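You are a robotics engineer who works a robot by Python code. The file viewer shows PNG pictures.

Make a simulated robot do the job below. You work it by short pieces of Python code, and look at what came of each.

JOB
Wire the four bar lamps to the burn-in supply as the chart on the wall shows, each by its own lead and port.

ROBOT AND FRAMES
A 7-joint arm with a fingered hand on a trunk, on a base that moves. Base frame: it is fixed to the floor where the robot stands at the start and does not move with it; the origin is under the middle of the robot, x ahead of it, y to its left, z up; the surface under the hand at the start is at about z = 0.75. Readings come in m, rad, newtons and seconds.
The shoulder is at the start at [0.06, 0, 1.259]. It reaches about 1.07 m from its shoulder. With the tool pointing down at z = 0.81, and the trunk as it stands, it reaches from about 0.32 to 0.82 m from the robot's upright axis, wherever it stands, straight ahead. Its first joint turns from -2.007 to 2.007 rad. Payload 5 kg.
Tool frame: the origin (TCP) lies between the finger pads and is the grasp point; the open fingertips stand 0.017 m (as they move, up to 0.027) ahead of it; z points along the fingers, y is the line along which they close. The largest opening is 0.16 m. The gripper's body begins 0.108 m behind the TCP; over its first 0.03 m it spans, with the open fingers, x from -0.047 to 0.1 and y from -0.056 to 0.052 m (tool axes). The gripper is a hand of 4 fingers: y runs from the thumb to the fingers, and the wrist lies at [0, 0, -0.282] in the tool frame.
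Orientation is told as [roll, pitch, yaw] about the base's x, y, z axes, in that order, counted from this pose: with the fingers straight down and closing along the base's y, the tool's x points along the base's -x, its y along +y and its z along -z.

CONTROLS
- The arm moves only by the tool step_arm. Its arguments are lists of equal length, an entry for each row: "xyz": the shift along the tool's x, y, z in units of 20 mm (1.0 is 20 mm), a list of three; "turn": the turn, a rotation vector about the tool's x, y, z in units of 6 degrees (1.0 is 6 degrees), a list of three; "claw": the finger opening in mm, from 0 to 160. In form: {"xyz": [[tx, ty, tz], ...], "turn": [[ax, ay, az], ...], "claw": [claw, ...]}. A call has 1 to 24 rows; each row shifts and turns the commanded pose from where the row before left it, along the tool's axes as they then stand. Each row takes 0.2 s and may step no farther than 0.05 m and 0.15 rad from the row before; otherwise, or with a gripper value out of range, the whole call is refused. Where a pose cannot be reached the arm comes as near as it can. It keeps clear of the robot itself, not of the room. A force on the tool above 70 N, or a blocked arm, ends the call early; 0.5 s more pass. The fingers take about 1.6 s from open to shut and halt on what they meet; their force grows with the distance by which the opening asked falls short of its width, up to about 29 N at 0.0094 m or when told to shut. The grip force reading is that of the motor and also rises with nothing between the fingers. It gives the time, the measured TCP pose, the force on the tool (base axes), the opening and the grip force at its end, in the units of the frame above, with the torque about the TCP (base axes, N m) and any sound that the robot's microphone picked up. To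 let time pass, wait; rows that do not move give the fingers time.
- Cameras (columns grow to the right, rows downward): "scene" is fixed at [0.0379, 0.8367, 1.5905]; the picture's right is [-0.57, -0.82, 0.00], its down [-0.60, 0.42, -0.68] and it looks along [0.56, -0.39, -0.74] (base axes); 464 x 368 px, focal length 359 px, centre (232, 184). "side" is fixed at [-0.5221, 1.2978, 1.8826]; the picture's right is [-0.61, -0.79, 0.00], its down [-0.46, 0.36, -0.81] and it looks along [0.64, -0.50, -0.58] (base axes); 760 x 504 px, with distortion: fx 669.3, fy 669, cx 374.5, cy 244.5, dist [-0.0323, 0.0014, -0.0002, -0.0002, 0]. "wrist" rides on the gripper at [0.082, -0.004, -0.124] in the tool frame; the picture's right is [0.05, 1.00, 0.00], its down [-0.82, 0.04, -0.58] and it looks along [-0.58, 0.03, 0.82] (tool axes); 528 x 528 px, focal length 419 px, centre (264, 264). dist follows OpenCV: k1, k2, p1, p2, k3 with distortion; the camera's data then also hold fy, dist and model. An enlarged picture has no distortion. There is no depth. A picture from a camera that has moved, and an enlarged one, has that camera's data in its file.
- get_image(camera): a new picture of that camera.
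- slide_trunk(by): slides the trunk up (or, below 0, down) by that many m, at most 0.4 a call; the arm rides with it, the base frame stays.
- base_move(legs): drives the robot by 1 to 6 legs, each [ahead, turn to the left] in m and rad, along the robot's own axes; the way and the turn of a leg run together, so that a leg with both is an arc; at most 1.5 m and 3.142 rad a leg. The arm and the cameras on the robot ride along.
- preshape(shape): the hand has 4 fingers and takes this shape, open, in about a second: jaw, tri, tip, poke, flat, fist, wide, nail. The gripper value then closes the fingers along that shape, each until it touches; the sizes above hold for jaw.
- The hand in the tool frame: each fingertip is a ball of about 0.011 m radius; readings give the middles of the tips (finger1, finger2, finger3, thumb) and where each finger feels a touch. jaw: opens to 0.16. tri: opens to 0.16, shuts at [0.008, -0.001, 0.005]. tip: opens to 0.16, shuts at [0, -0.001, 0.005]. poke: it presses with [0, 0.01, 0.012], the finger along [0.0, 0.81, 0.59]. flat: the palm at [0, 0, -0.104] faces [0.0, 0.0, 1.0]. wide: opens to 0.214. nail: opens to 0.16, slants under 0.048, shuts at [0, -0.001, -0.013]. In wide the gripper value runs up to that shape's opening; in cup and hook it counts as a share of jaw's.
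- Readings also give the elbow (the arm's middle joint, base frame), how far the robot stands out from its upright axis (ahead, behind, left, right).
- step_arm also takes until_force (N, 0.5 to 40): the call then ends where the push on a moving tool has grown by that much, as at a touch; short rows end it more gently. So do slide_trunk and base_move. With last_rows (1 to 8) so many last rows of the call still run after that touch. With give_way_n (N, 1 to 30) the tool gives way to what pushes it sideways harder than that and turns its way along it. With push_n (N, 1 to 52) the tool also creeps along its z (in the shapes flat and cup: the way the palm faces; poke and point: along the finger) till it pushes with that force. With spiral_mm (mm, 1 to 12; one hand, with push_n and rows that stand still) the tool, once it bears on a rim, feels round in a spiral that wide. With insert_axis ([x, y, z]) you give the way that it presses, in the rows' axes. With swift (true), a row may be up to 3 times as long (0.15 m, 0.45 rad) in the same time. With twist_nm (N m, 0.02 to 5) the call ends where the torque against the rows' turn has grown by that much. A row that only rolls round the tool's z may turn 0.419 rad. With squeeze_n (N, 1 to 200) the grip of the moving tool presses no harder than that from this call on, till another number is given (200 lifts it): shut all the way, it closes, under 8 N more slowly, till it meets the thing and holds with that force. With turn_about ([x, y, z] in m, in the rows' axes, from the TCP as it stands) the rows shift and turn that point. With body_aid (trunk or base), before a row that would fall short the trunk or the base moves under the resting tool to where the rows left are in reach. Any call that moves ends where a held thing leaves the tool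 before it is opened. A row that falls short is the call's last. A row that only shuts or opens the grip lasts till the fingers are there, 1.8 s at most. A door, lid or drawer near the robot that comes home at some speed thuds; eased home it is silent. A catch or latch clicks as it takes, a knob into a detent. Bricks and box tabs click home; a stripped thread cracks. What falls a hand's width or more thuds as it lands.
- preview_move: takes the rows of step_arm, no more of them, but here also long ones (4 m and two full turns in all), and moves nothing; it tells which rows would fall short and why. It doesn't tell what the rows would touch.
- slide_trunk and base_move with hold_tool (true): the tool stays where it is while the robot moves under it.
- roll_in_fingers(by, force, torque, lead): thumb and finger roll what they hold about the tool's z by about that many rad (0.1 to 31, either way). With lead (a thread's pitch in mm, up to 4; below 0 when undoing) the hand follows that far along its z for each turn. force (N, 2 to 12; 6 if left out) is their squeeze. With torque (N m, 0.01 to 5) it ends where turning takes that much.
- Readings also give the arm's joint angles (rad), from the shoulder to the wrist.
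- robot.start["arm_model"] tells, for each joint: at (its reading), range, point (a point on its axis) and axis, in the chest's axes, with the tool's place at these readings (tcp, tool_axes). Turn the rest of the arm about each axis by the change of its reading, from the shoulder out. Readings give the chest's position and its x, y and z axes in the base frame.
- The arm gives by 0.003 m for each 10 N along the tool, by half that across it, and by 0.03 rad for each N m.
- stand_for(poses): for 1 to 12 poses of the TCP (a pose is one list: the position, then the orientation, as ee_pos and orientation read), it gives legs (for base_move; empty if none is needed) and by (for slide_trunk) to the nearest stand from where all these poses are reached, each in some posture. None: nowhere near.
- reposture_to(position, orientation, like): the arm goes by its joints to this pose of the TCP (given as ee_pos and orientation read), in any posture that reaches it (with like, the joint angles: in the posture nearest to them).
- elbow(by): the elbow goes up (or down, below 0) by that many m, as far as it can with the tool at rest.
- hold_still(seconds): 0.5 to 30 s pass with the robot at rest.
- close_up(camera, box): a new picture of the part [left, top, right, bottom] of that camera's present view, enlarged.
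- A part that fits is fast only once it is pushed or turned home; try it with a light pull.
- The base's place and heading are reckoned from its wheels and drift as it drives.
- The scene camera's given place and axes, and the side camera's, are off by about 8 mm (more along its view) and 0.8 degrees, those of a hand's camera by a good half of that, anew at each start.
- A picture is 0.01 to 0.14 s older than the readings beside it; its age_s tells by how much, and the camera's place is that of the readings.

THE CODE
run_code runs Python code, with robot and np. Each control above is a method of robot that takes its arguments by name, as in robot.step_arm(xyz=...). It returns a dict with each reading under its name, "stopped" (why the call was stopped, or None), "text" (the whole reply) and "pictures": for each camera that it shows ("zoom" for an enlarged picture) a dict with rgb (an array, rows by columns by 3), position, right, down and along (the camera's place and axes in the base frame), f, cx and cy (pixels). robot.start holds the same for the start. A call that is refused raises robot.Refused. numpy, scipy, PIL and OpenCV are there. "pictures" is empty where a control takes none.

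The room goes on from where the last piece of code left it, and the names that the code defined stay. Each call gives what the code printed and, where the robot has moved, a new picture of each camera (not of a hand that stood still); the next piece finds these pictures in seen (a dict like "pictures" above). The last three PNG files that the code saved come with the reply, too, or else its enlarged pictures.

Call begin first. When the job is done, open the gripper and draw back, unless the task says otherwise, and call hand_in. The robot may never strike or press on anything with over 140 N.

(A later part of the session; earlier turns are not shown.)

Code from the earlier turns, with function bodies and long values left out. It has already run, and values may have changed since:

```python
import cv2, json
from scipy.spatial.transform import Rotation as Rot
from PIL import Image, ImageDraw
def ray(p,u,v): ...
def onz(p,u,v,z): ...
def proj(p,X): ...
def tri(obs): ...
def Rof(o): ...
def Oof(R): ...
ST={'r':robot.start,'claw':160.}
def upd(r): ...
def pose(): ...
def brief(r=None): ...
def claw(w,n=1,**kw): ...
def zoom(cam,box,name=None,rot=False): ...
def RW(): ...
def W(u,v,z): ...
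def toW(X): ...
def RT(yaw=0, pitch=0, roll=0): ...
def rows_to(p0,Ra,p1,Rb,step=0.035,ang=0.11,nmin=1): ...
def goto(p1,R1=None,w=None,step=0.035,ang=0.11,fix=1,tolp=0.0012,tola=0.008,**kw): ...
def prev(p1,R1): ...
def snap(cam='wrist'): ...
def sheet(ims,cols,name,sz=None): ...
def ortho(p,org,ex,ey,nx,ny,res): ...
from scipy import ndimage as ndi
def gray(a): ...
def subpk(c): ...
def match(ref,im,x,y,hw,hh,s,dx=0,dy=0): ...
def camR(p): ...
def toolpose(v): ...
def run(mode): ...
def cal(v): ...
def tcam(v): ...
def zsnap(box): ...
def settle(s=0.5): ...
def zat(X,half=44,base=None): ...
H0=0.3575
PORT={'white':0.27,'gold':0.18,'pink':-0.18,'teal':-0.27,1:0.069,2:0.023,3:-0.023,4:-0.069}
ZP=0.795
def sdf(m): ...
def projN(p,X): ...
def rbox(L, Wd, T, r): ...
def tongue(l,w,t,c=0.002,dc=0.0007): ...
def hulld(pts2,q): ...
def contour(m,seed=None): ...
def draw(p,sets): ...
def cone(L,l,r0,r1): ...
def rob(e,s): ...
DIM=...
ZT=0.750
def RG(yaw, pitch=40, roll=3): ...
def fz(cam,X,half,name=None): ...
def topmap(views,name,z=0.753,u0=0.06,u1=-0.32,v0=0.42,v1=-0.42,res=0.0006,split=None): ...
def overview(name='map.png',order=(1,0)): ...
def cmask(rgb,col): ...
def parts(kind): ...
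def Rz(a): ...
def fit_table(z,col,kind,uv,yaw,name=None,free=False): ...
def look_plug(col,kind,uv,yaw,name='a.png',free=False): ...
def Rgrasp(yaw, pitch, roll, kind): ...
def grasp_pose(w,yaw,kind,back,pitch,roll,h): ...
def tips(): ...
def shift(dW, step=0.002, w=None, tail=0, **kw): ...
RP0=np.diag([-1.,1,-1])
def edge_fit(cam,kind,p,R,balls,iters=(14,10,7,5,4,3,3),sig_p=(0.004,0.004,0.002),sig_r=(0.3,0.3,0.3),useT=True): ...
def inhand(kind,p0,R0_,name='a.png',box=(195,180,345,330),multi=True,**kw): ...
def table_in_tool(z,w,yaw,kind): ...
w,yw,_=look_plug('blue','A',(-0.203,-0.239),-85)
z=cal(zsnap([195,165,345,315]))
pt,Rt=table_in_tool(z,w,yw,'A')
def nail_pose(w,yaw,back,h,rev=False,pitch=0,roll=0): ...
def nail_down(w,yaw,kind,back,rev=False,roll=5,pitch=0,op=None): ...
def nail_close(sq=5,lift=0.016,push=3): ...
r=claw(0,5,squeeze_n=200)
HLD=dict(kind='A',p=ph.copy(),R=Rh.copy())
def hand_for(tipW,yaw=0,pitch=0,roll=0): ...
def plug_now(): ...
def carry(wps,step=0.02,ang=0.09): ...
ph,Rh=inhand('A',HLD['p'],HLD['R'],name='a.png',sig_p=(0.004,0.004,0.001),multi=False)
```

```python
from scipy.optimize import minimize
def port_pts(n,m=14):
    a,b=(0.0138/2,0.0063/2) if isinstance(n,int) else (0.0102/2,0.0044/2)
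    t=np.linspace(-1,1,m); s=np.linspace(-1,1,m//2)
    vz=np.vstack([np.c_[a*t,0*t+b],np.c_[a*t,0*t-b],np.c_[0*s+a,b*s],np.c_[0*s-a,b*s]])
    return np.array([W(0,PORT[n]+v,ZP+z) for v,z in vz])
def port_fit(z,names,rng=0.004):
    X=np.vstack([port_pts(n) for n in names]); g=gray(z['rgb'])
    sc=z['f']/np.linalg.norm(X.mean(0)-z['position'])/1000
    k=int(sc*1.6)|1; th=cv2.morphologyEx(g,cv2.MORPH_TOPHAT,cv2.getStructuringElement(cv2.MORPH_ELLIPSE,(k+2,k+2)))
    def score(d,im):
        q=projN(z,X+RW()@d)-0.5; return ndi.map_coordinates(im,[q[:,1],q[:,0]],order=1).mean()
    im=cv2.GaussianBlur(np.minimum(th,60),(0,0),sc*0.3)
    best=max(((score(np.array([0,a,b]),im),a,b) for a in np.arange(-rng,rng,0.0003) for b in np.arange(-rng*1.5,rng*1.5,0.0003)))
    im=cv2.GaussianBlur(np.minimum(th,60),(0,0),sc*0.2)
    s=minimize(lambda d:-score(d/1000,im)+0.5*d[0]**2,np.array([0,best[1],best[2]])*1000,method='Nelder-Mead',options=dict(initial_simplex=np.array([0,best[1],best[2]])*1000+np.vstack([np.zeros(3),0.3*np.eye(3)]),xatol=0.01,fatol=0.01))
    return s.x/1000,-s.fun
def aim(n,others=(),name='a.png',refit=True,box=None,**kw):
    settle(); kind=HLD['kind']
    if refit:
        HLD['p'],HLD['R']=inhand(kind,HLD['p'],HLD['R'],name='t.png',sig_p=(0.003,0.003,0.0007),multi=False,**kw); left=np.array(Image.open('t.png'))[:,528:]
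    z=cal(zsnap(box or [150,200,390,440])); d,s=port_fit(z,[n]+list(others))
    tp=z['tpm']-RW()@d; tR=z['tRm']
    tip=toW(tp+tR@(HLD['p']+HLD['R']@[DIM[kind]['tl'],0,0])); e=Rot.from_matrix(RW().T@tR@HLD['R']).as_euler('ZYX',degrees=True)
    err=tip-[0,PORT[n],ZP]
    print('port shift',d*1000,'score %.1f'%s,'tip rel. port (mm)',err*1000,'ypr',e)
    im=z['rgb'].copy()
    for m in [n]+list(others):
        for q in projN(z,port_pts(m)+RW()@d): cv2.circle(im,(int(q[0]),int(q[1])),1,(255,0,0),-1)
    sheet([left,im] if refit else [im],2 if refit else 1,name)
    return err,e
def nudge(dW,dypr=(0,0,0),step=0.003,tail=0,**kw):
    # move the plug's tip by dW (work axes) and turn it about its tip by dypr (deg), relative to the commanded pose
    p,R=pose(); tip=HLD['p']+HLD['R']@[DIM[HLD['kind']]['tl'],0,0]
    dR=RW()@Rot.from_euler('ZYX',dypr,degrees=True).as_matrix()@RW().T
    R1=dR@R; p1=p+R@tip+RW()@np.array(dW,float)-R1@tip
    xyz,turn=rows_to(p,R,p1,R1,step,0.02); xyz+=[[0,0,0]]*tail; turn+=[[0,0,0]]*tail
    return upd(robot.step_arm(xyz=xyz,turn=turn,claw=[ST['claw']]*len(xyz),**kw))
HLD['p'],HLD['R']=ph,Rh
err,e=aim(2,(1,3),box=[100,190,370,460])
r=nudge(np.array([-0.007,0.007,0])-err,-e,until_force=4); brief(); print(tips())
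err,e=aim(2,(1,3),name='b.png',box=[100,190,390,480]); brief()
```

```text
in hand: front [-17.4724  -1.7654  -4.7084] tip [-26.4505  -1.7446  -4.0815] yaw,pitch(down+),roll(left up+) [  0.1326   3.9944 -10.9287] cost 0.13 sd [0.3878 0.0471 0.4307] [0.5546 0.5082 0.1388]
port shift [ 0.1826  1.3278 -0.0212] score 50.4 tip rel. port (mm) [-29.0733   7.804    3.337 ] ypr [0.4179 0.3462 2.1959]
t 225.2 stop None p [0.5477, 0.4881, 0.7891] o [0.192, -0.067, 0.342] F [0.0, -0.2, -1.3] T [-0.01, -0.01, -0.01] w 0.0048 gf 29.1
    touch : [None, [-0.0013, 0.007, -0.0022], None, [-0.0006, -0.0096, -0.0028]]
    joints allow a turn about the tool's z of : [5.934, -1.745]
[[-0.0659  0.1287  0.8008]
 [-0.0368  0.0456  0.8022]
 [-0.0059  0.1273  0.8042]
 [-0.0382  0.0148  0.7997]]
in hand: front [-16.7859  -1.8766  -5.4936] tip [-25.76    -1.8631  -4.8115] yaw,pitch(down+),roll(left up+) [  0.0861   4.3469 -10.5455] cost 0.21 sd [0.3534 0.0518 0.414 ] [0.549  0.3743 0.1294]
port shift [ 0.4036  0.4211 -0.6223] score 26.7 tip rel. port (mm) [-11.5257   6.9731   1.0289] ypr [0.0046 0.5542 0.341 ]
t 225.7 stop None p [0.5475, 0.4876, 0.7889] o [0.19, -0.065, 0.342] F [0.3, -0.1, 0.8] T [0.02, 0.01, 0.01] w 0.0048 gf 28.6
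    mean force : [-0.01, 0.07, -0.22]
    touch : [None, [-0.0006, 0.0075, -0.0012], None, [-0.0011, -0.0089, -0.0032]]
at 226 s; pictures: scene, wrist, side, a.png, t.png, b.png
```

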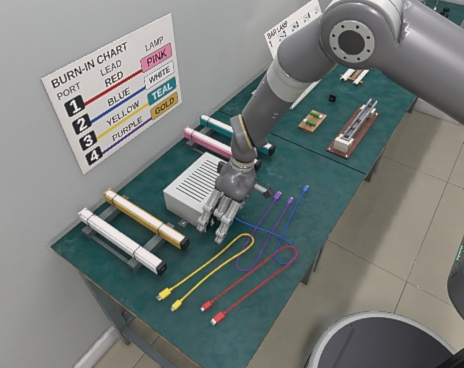

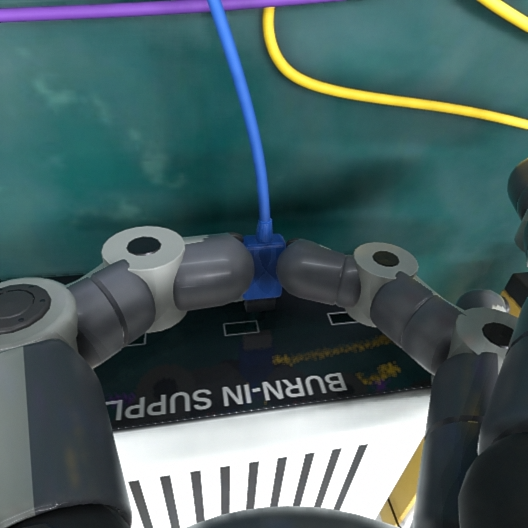

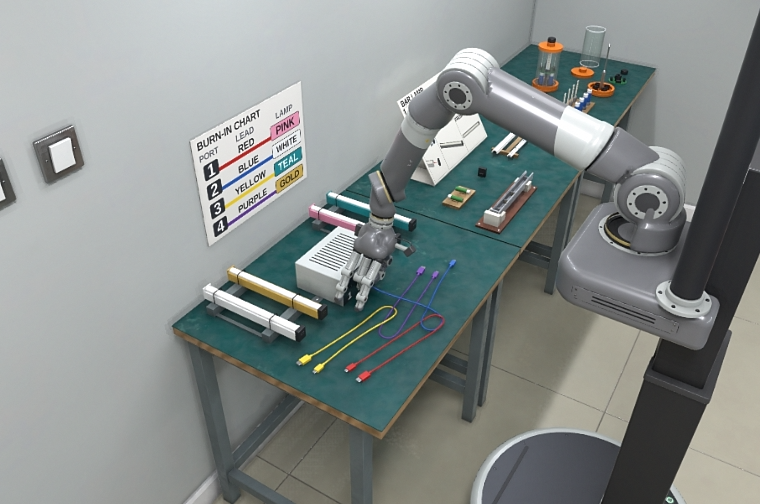

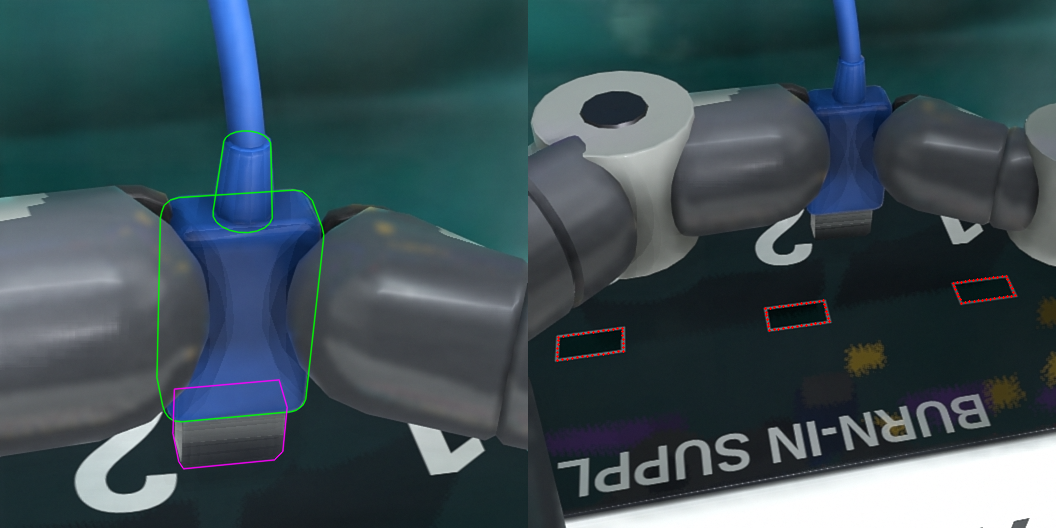

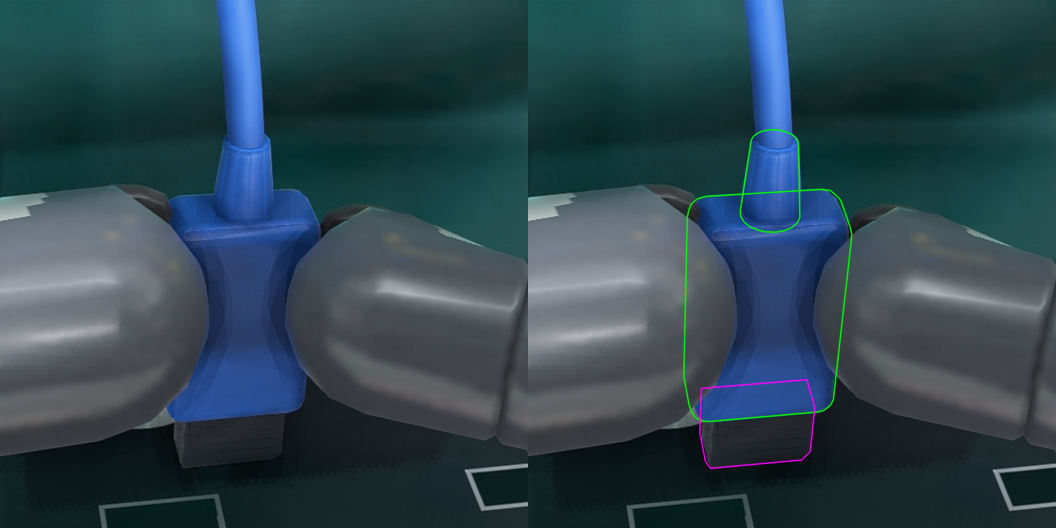

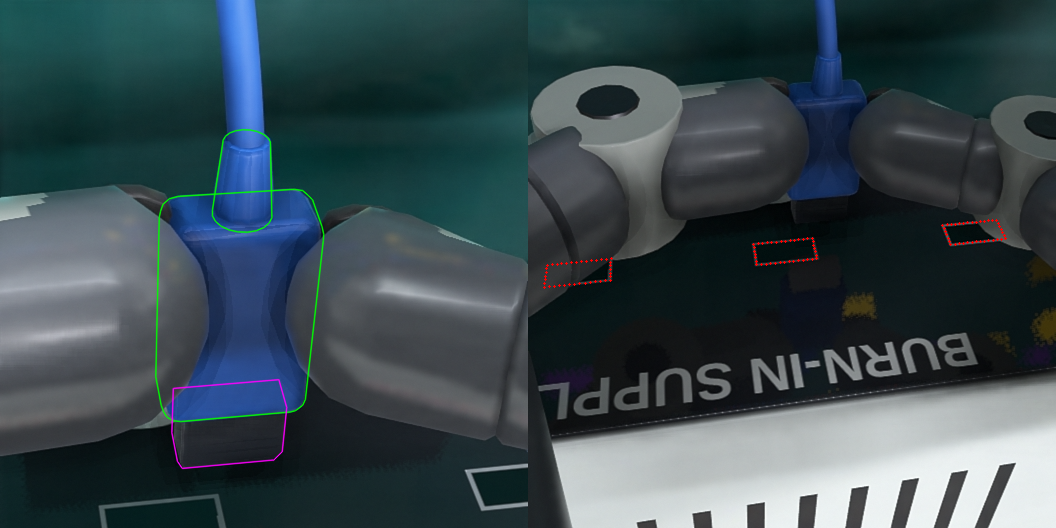

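```python
r=nudge([0.007,0,-0.001],step=0.002,tail=2); brief()
r=nudge([0,-0.007,0],step=0.002,tail=2); brief(); print(tips())
err,e=aim(2,(),name='b.png',box=[215,255,315,355]); brief()
fz('side',W(-0.02,0.05,0.80),45,'c.png')
```

```text
t 226.9 stop None p [0.5543, 0.4896, 0.7896] o [0.19, -0.067, 0.346] F [-1.0, 1.1, 1.1] T [0.02, -0.1, 0.15] w 0.0048 gf 28.9
    mean force : [-1.88, 0.9, 0.52]
    touch : [None, [-0.0016, 0.0066, -0.0009], [-0.0329, 0.0752, -0.0302], [-0.0011, -0.0089, -0.0028]]
    joints allow a turn about the tool's z of : [5.934, -1.745]
t 228.2 stop None p [0.5555, 0.4875, 0.789] o [0.191, -0.07, 0.35] F [-3.6, 5.1, 1.2] T [-0.15, -0.16, 0.3] w 0.0048 gf 29.2
    mean force : [-4.06, 4.67, 1.39]
    touch : [None, [-0.0013, 0.0075, -0.0019], [-0.0329, 0.0783, -0.03], [-0.0009, -0.0089, -0.0028]]
    joints allow a turn about the tool's z of : [5.934, -1.745]
[[-0.0596  0.1252  0.8005]
 [-0.0298  0.0423  0.8021]
 [-0.0012  0.1285  0.8076]
 [-0.031   0.0115  0.7996]]
in hand: front [-16.5427  -1.7919  -5.8211] tip [-25.5178  -1.7541  -5.1527] yaw,pitch(down+),roll(left up+) [  0.2415   4.2593 -10.4367] cost 0.17 sd [0.4242 0.0538 0.4661] [0.5542 0.5599 0.1594]
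port shift [0.1681 0.9379 0.6495] score 37.2 tip rel. port (mm) [-3.8867  3.1061 -0.1066] ypr [0.5918 0.0459 0.2437]
t 228.7 stop None p [0.5556, 0.4874, 0.789] o [0.187, -0.071, 0.351] F [-4.2, 5.0, 1.6] T [-0.13, -0.18, 0.3] w 0.0048 gf 29.2
    mean force : [-3.81, 5.1, 0.97]
    touch : [None, [-0.0005, 0.0068, -0.0006], [-0.0327, 0.0778, -0.03], [-0.0014, -0.009, -0.0033]]
at 229 s; pictures: scene, wrist, side, t.png, b.png, c.png
```

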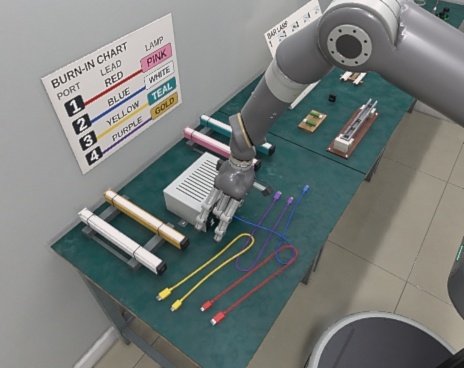

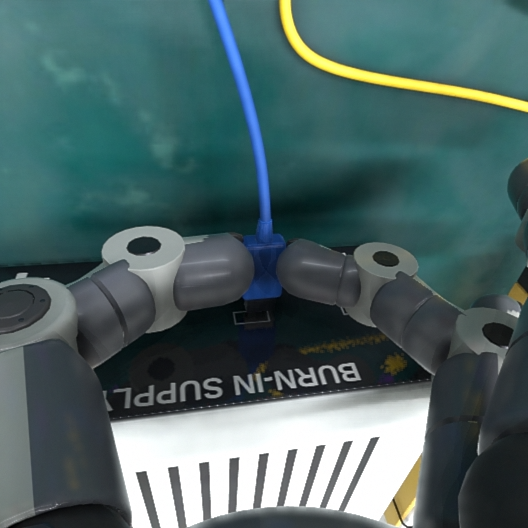

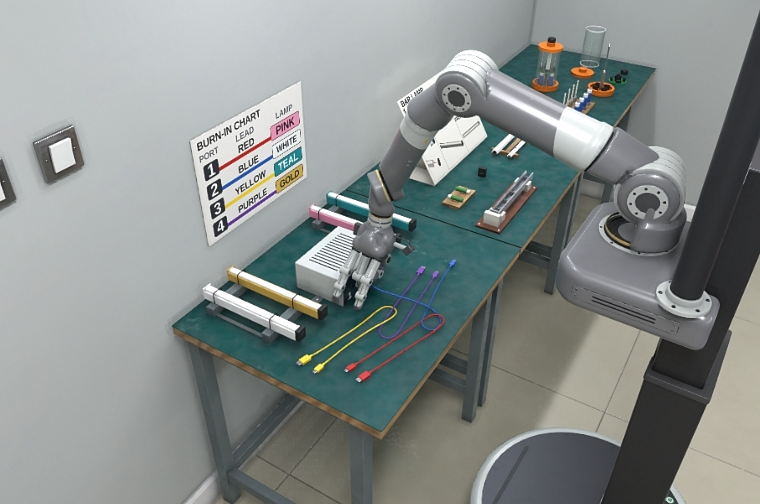

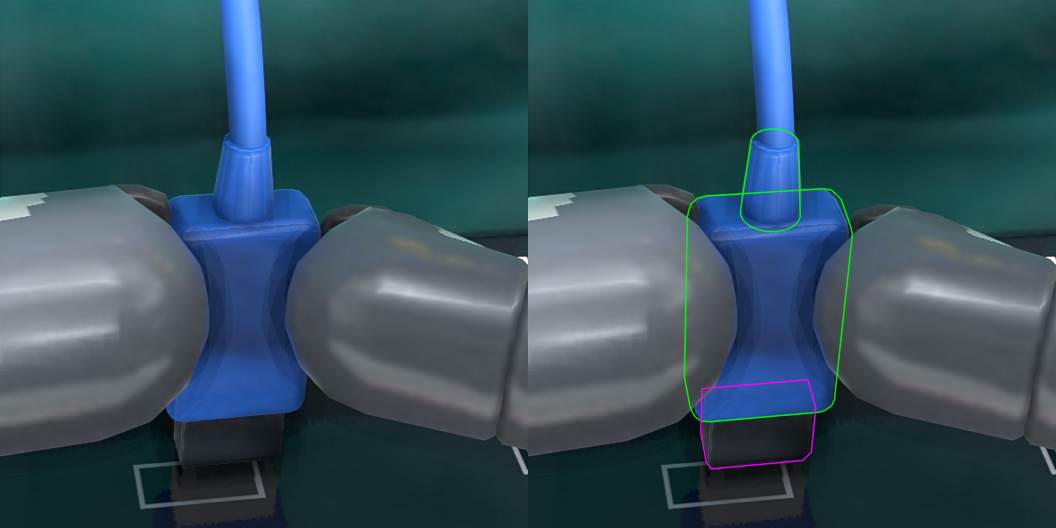

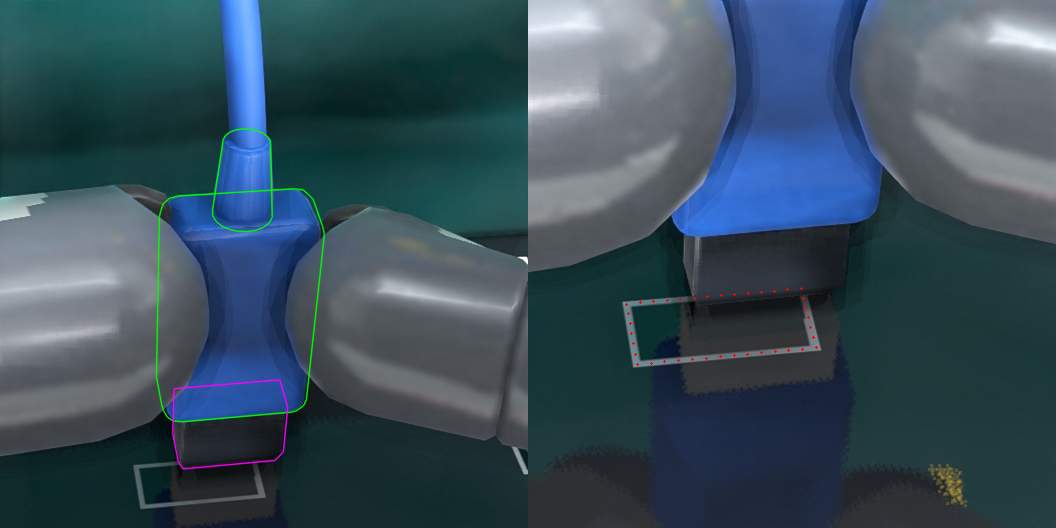

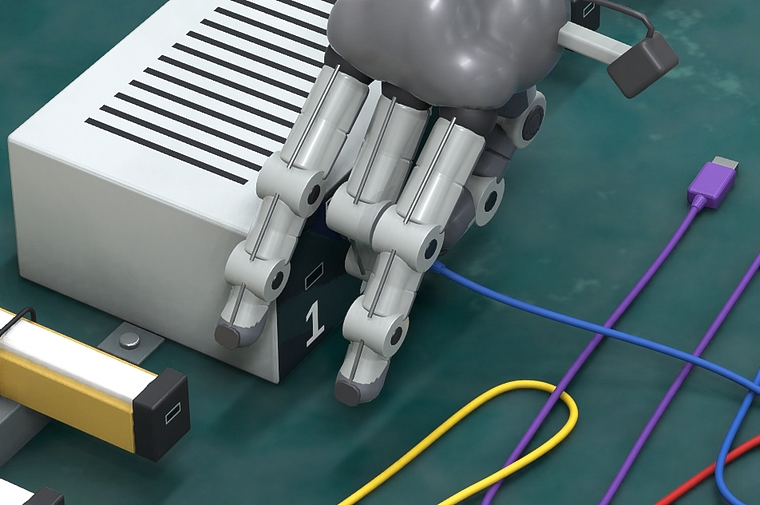

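```python
r=claw(0,5,squeeze_n=8); brief(); print(r['fingertips'])
err,e=aim(2,(),name='b.png',box=[215,255,315,355]); brief()
```

```text
t 230.2 stop None p [0.5556, 0.4874, 0.7891] o [0.187, -0.071, 0.351] F [-4.1, 5.4, 1.3] T [-0.15, -0.18, 0.28] w 0.0064 gf 7.6
    mean force : [-3.64, 4.78, 1.12]
    touch : [None, [-0.0004, 0.0059, -0.0016], [-0.033, 0.0786, -0.0296], [-0.0007, -0.0089, -0.0059]]
    joints allow a turn about the tool's z of : [5.934, -1.745]
[[0.03, 0.0953, 0.0045], [-0.0001, 0.0124, -0.0105], [-0.0287, 0.0995, 0.0023], [-0.0003, -0.018, -0.013]]
in hand: front [-16.3248  -2.2816  -6.2319] tip [-25.2976  -2.2396  -5.5345] yaw,pitch(down+),roll(left up+) [ 0.2686  4.4438 -8.2887] cost 0.14 sd [0.4274 0.0488 0.4677] [0.5395 0.5633 0.1466]
port shift [0.1795 0.9419 0.6719] score 36.4 tip rel. port (mm) [-4.1428  2.5537  0.1883] ypr [0.6542 0.2225 2.385 ]
t 230.7 stop None p [0.5556, 0.4874, 0.7891] o [0.187, -0.071, 0.351] F [-4.1, 4.9, 0.8] T [-0.16, -0.19, 0.32] w 0.0065 gf 7.9
    mean force : [-3.6, 4.9, 1.05]
    touch : [None, [-0.001, 0.0062, -0.0026], [-0.0332, 0.0779, -0.0303], [-0.0003, -0.0084, -0.0059]]
at 231 s; pictures: scene, wrist, side, t.png, b.png
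```

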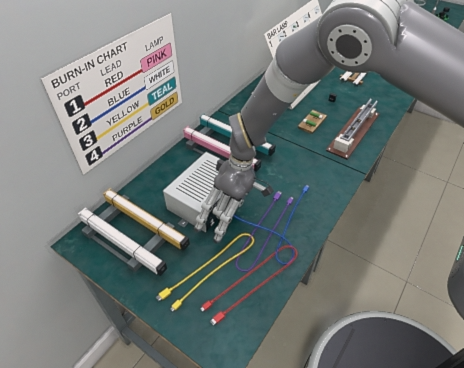

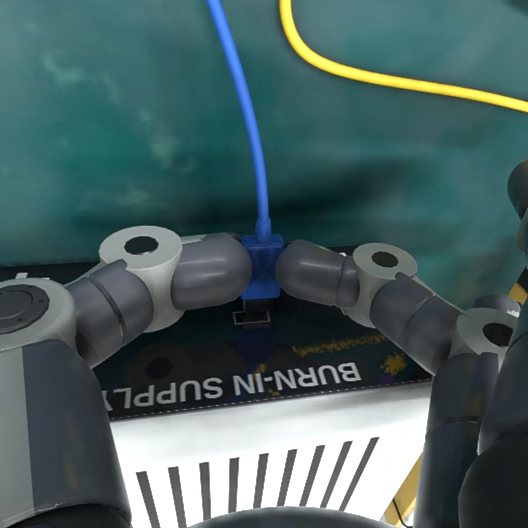

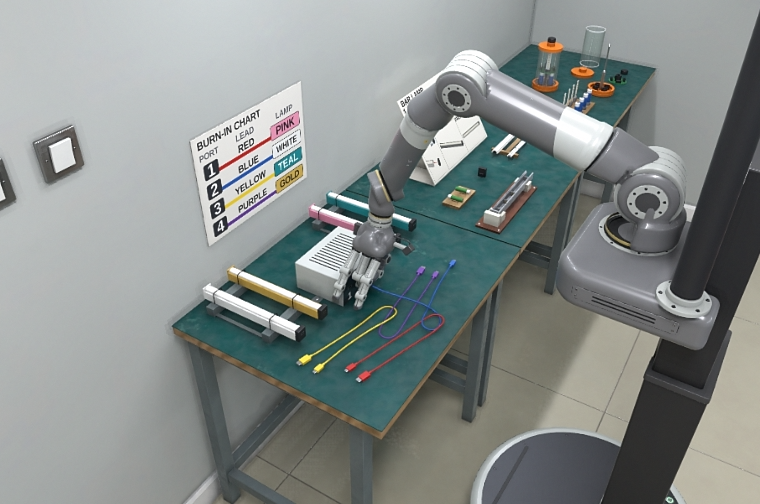

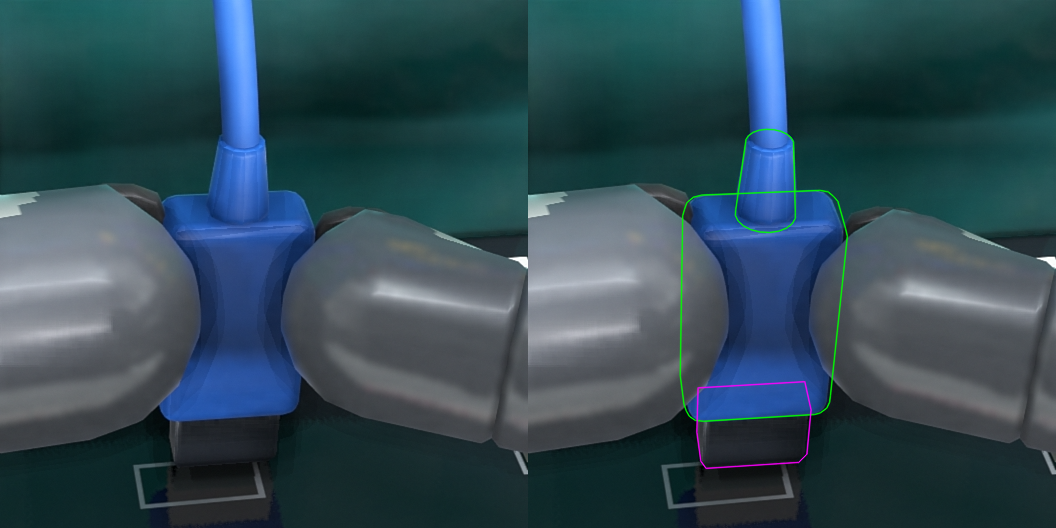

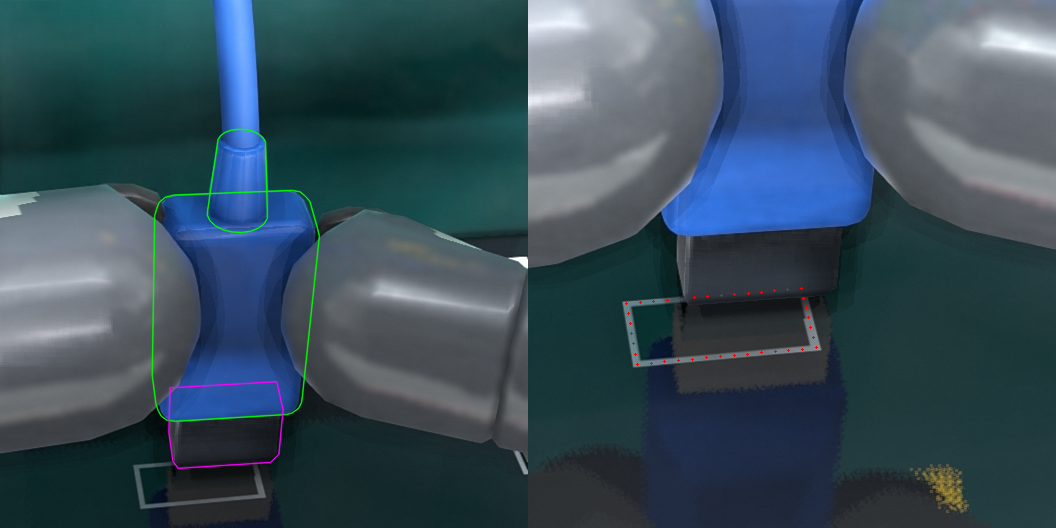

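```python
r=claw(0,6,squeeze_n=3.5); brief(); print(r['fingertips'])
err,e=aim(2,(),name='b.png',box=[215,255,315,355]); brief()
```

```text
t 232.0 stop None p [0.5569, 0.4819, 0.7881] o [0.189, -0.07, 0.342] F [-1.7, 0.1, -0.4] T [0.0, -0.05, 0.07] w 0.007 gf 3.5
    mean force : [-2.84, 3.08, 0.72]
    touch : [None, [-0.0006, 0.0059, -0.0022], [-0.0313, 0.0825, -0.0288], [0.0001, -0.0097, -0.0063]]
    joints allow a turn about the tool's z of : [5.934, -1.745]
[[0.0301, 0.1047, -0.0004], [-0.0001, 0.0124, -0.0105], [-0.0296, 0.1067, -0.0015], [-0.0001, -0.0189, -0.0132]]
in hand: front [-16.1278  -2.3084  -6.2756] tip [-25.0953  -2.2712  -5.513 ] yaw,pitch(down+),roll(left up+) [ 0.2378  4.861  -6.3454] cost 0.22 sd [0.4052 0.0458 0.4485] [0.5295 0.5187 0.1278]
port shift [-0.0488 -0.5555  0.1211] score 36.5 tip rel. port (mm) [-4.726  -1.2224  0.3996] ypr [0.0868 0.7888 4.5538]
t 232.5 stop None p [0.5569, 0.482, 0.788] o [0.191, -0.069, 0.34] F [-0.4, -0.5, 0.5] T [0.05, 0.0, 0.05] w 0.0073 gf 3.3
    mean force : [-1.04, 0.2, 0.55]
    touch : [None, [-0.0009, 0.0054, -0.0027], [-0.0304, 0.0816, -0.0292], [0.001, -0.0097, -0.006]]
at 233 s; pictures: scene, wrist, side, t.png, b.png
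```

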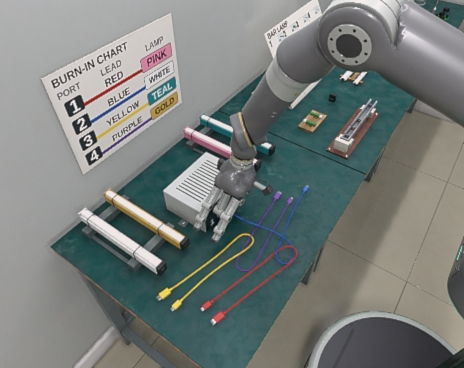

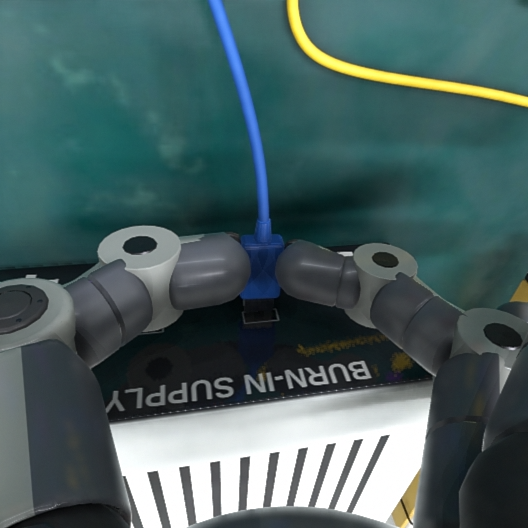

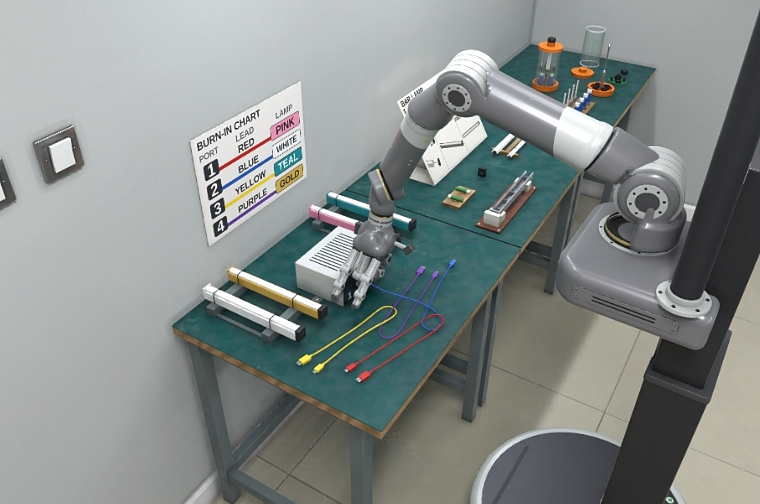

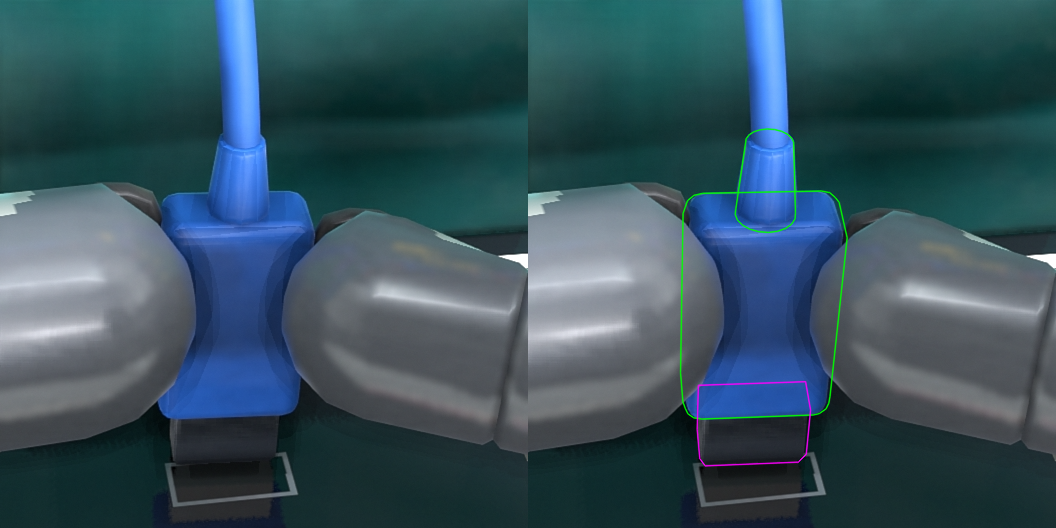

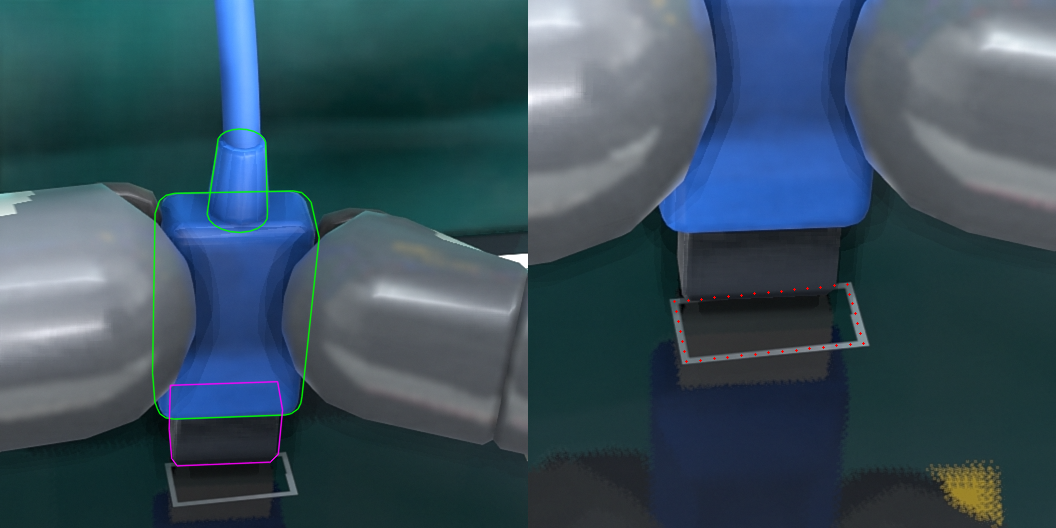

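```python
r=nudge([0,0.0012,-0.0003],(0,0,-4.5),step=0.002,tail=1); brief()
z0=zsnap([215,255,315,355])
r=nudge([0.010,0,0],step=0.0007,until_force=4); brief()
err,e=aim(2,(),name='b.png',box=[215,255,315,355]); brief()
Image.fromarray(z0['rgb']).save('t.png')
```

```text
t 233.8 stop None p [0.5583, 0.4829, 0.7877] o [0.111, -0.075, 0.345] F [-0.6, -0.1, -0.2] T [0.0, 0.01, 0.06] w 0.0074 gf 3.2
    touch : [None, [-0.0006, 0.0061, -0.0018], [-0.0315, 0.0787, -0.0371], [0.0005, -0.0095, -0.002]]
    joints allow a turn about the tool's z of : [5.76, -1.745]
t 237.0 stop None p [0.5663, 0.4878, 0.787] o [0.111, -0.075, 0.346] F [-0.8, 0.9, -0.3] T [0.02, -0.01, 0.01] w 0.0072 gf 3.1
    touch : [None, [0.0, 0.0058, -0.0028], None, [0.0009, -0.0101, -0.002]]
    joints allow a turn about the tool's z of : [5.76, -1.745]
in hand: front [-14.0095  -2.2881  -6.1126] tip [-22.9347  -2.412   -4.9616] yaw,pitch(down+),roll(left up+) [-0.7958  7.3476 -6.589 ] cost 0.10 sd [0.4238 0.0817 0.5037] [0.6539 0.341  0.2812]
port shift [ 0.0909  0.3969 -0.5873] score 43.6 tip rel. port (mm) [ 3.0178  0.6033 -1.0807] ypr [-0.5993  3.1257 -0.1632]
t 237.6 stop None p [0.5663, 0.4878, 0.7869] o [0.111, -0.075, 0.346] F [-0.9, 0.6, -0.5] T [0.0, -0.02, 0.02] w 0.0072 gf 3.3
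    mean force : [-0.53, -0.09, -0.07]
    touch : [None, [-0.0009, 0.0063, -0.0018], None, [-0.0001, -0.0105, -0.0021]]
at 238 s; pictures: scene, wrist, side, b.png, t.png
```

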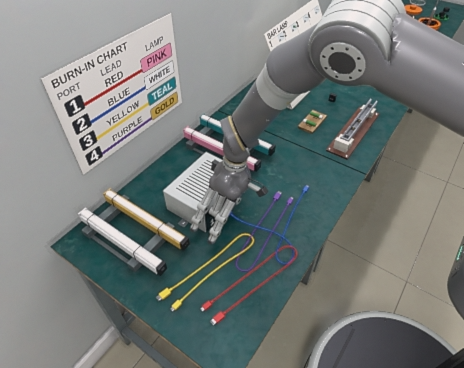

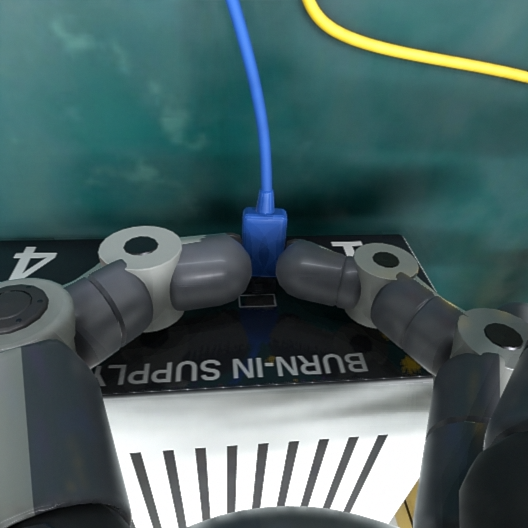

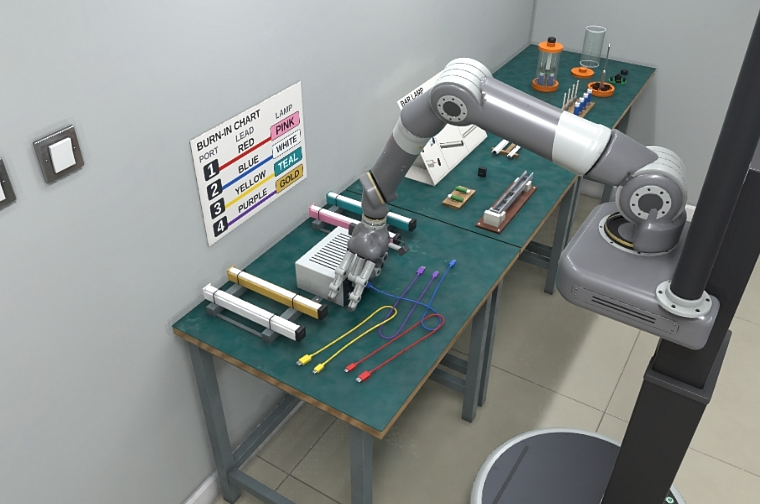

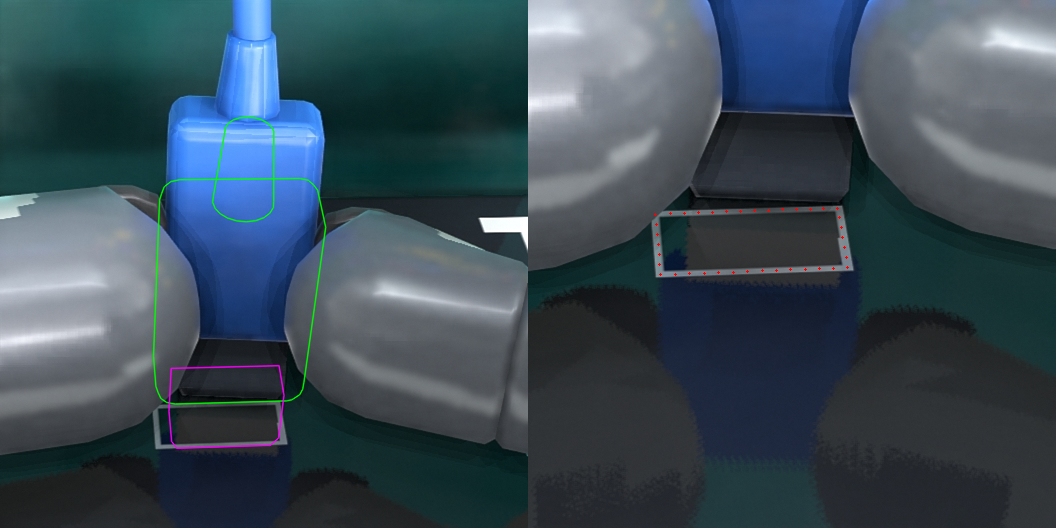

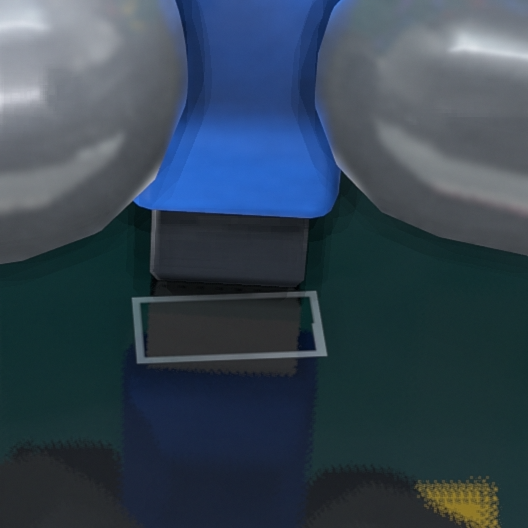

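```python
print('corner by touch',toW(np.array([0.5556,0.4874,0.789])+Rof([0.187,-0.071,0.351])@[-0.033,0.078,-0.030]))
r=shift([0,0.005,0],0.003)
r=claw(0,3,squeeze_n=12); brief()
r=shift([-0.05,0.0,0],0.005,tail=1); brief()
ph,Rh=inhand('A',[-0.009,-0.002,-0.001],RP0@Rot.from_euler('yx',[8,5],degrees=True).as_matrix(),name='a.png',sig_p=(0.005,0.004,0.004))
```

```text
corner by touch [0.0009 0.1013 0.8352]
t 239.4 stop None p [0.5644, 0.4935, 0.7873] o [0.111, -0.076, 0.346] F [-1.3, 2.2, 0.9] T [-0.04, -0.04, 0.03] w 0.0061 gf 11.9
    mean force : [-0.75, 0.25, 0.16]
    touch : [None, [0.0016, 0.007, -0.001], [-0.0294, 0.0731, -0.0385], [0.0025, -0.0097, -0.0019]]
    joints allow a turn about the tool's z of : [5.76, -1.745]
t 242.1 stop None p [0.518, 0.4761, 0.7879] o [0.111, -0.075, 0.346] F [-0.4, 0.8, 1.0] T [0.02, -0.02, 0.02] w 0.006 gf 11.6
    touch : [None, [0.0012, 0.0068, -0.0005], None, [0.0017, -0.0087, -0.0029]]
    joints allow a turn about the tool's z of : [5.934, -1.92]
in hand: front [-9.5852 -1.1975  1.695 ] tip [-18.5767  -1.0589   2.0596] yaw,pitch(down+),roll(left up+) [ 0.8832  2.3216 -2.0721] cost 0.18 sd [0.264  0.0571 0.3729] [0.7208 0.4132 0.1589]
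at 242 s; pictures: scene, wrist, side, a.png
```

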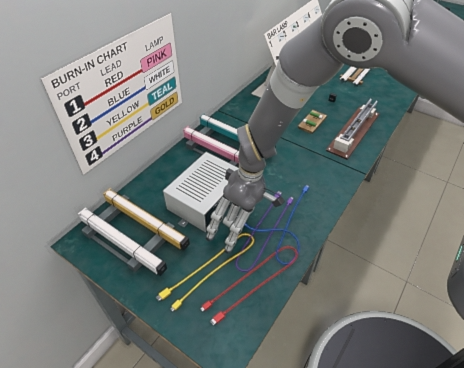

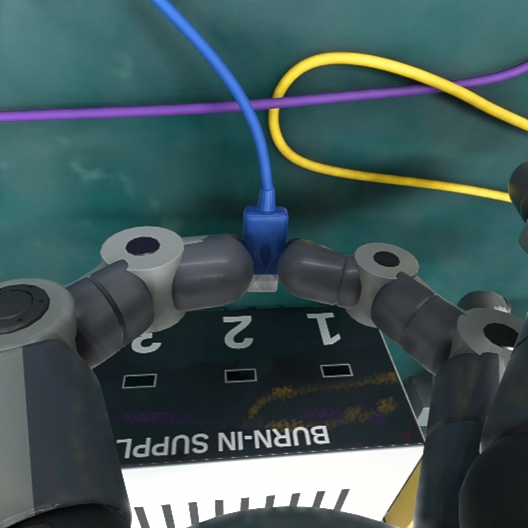

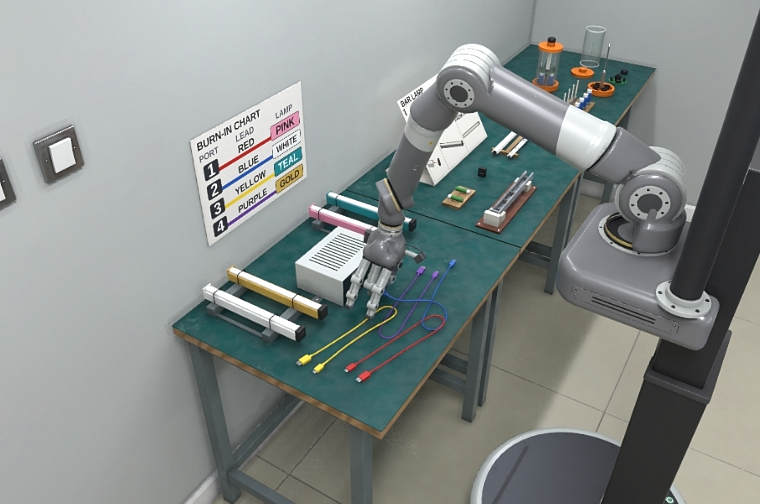

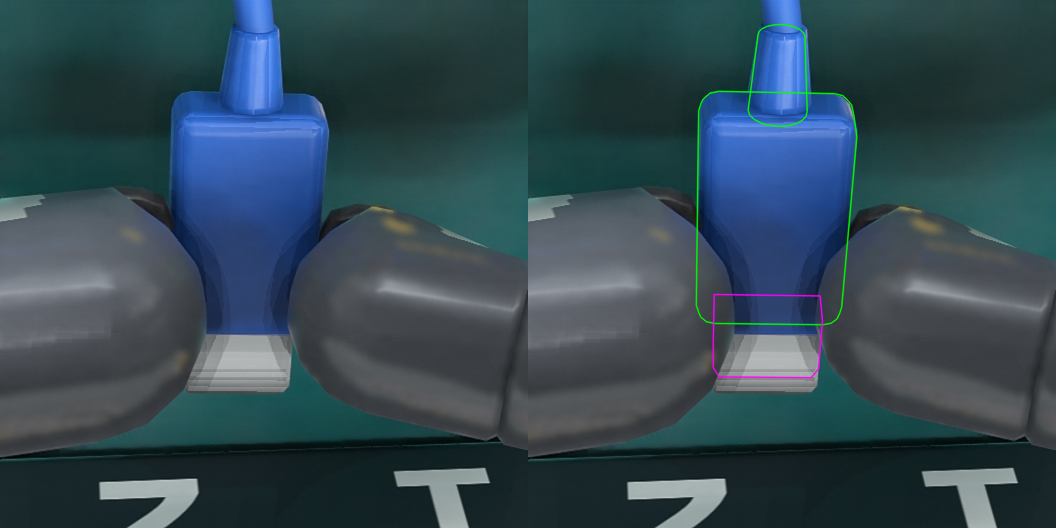

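```python
p,R=pose(); print(toW(p))
r=goto(W(-0.075,-0.035,0.775),RG(0,0,5),step=0.015,fix=0); brief()
z1=zsnap([195,180,345,330]); print(tips())
r=shift([0,0,-0.013],0.003)
r=shift([0,0,-0.014],0.0007,until_force=2); settle(); brief(); print(tips())
z2=cal(zsnap([195,180,345,330]))
r=claw(24,3); brief(); z3=cal(zsnap([195,180,345,330]))
r=shift([0,0,0.012],0.004); settle()
sheet([z1['rgb'],z2['rgb'],z3['rgb']],3,'b.png')
w,yw,_=look_plug('blue','A',(-0.067,-0.036),0)
print(table_in_tool(z3,w,yw,'A')[0]*1000)
```

```text
[-0.0685  0.033   0.7879]
t 243.6 stop None p [0.5364, 0.4073, 0.7765] o [0.09, 0.003, 0.359] F [-0.8, -0.3, -0.1] T [0.01, 0.0, 0.03] w 0.0062 gf 11.6
    touch : [None, [0.0008, 0.0075, -0.0009], None, [0.0021, -0.0095, -0.0019]]
    joints allow a turn about the tool's z of : [5.934, -1.745]
[[-0.1059  0.057   0.7797]
 [-0.0764 -0.0243  0.7888]
 [-0.0454  0.0571  0.7812]
 [-0.0757 -0.0566  0.7887]]
t 247.7 stop None p [0.5352, 0.4088, 0.7572] o [0.088, 0.003, 0.359] F [0.1, -0.1, 1.7] T [0.0, 0.05, 0.02] w 0.0062 gf 11.8
    mean force : [0.61, -0.21, 0.68]
    touch : [None, [0.002, 0.0063, -0.0008], None, [0.0017, -0.0093, -0.0023]]
[[-0.1065  0.0588  0.7602]
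 [-0.077  -0.0225  0.7694]
 [-0.046   0.059   0.7617]
 [-0.0763 -0.0547  0.7694]]
t 249.0 stop None p [0.5351, 0.4087, 0.7569] o [0.088, 0.003, 0.359] F [0.3, 0.5, -0.1] T [0.0, -0.01, 0.03] w 0.0239 gf 0.0
    mean force : [0.21, 0.22, 0.54]
    joints allow a turn about the tool's z of : [5.934, -1.745]
blue A front at [-0.0719 -0.037   0.7543] yaw 19.2 tilt [-0.0001  0.0001] inliers 55 / 430
[-4.4826 -1.8134  2.5981]
at 251 s; pictures: scene, wrist, side, b.png, a.png
```

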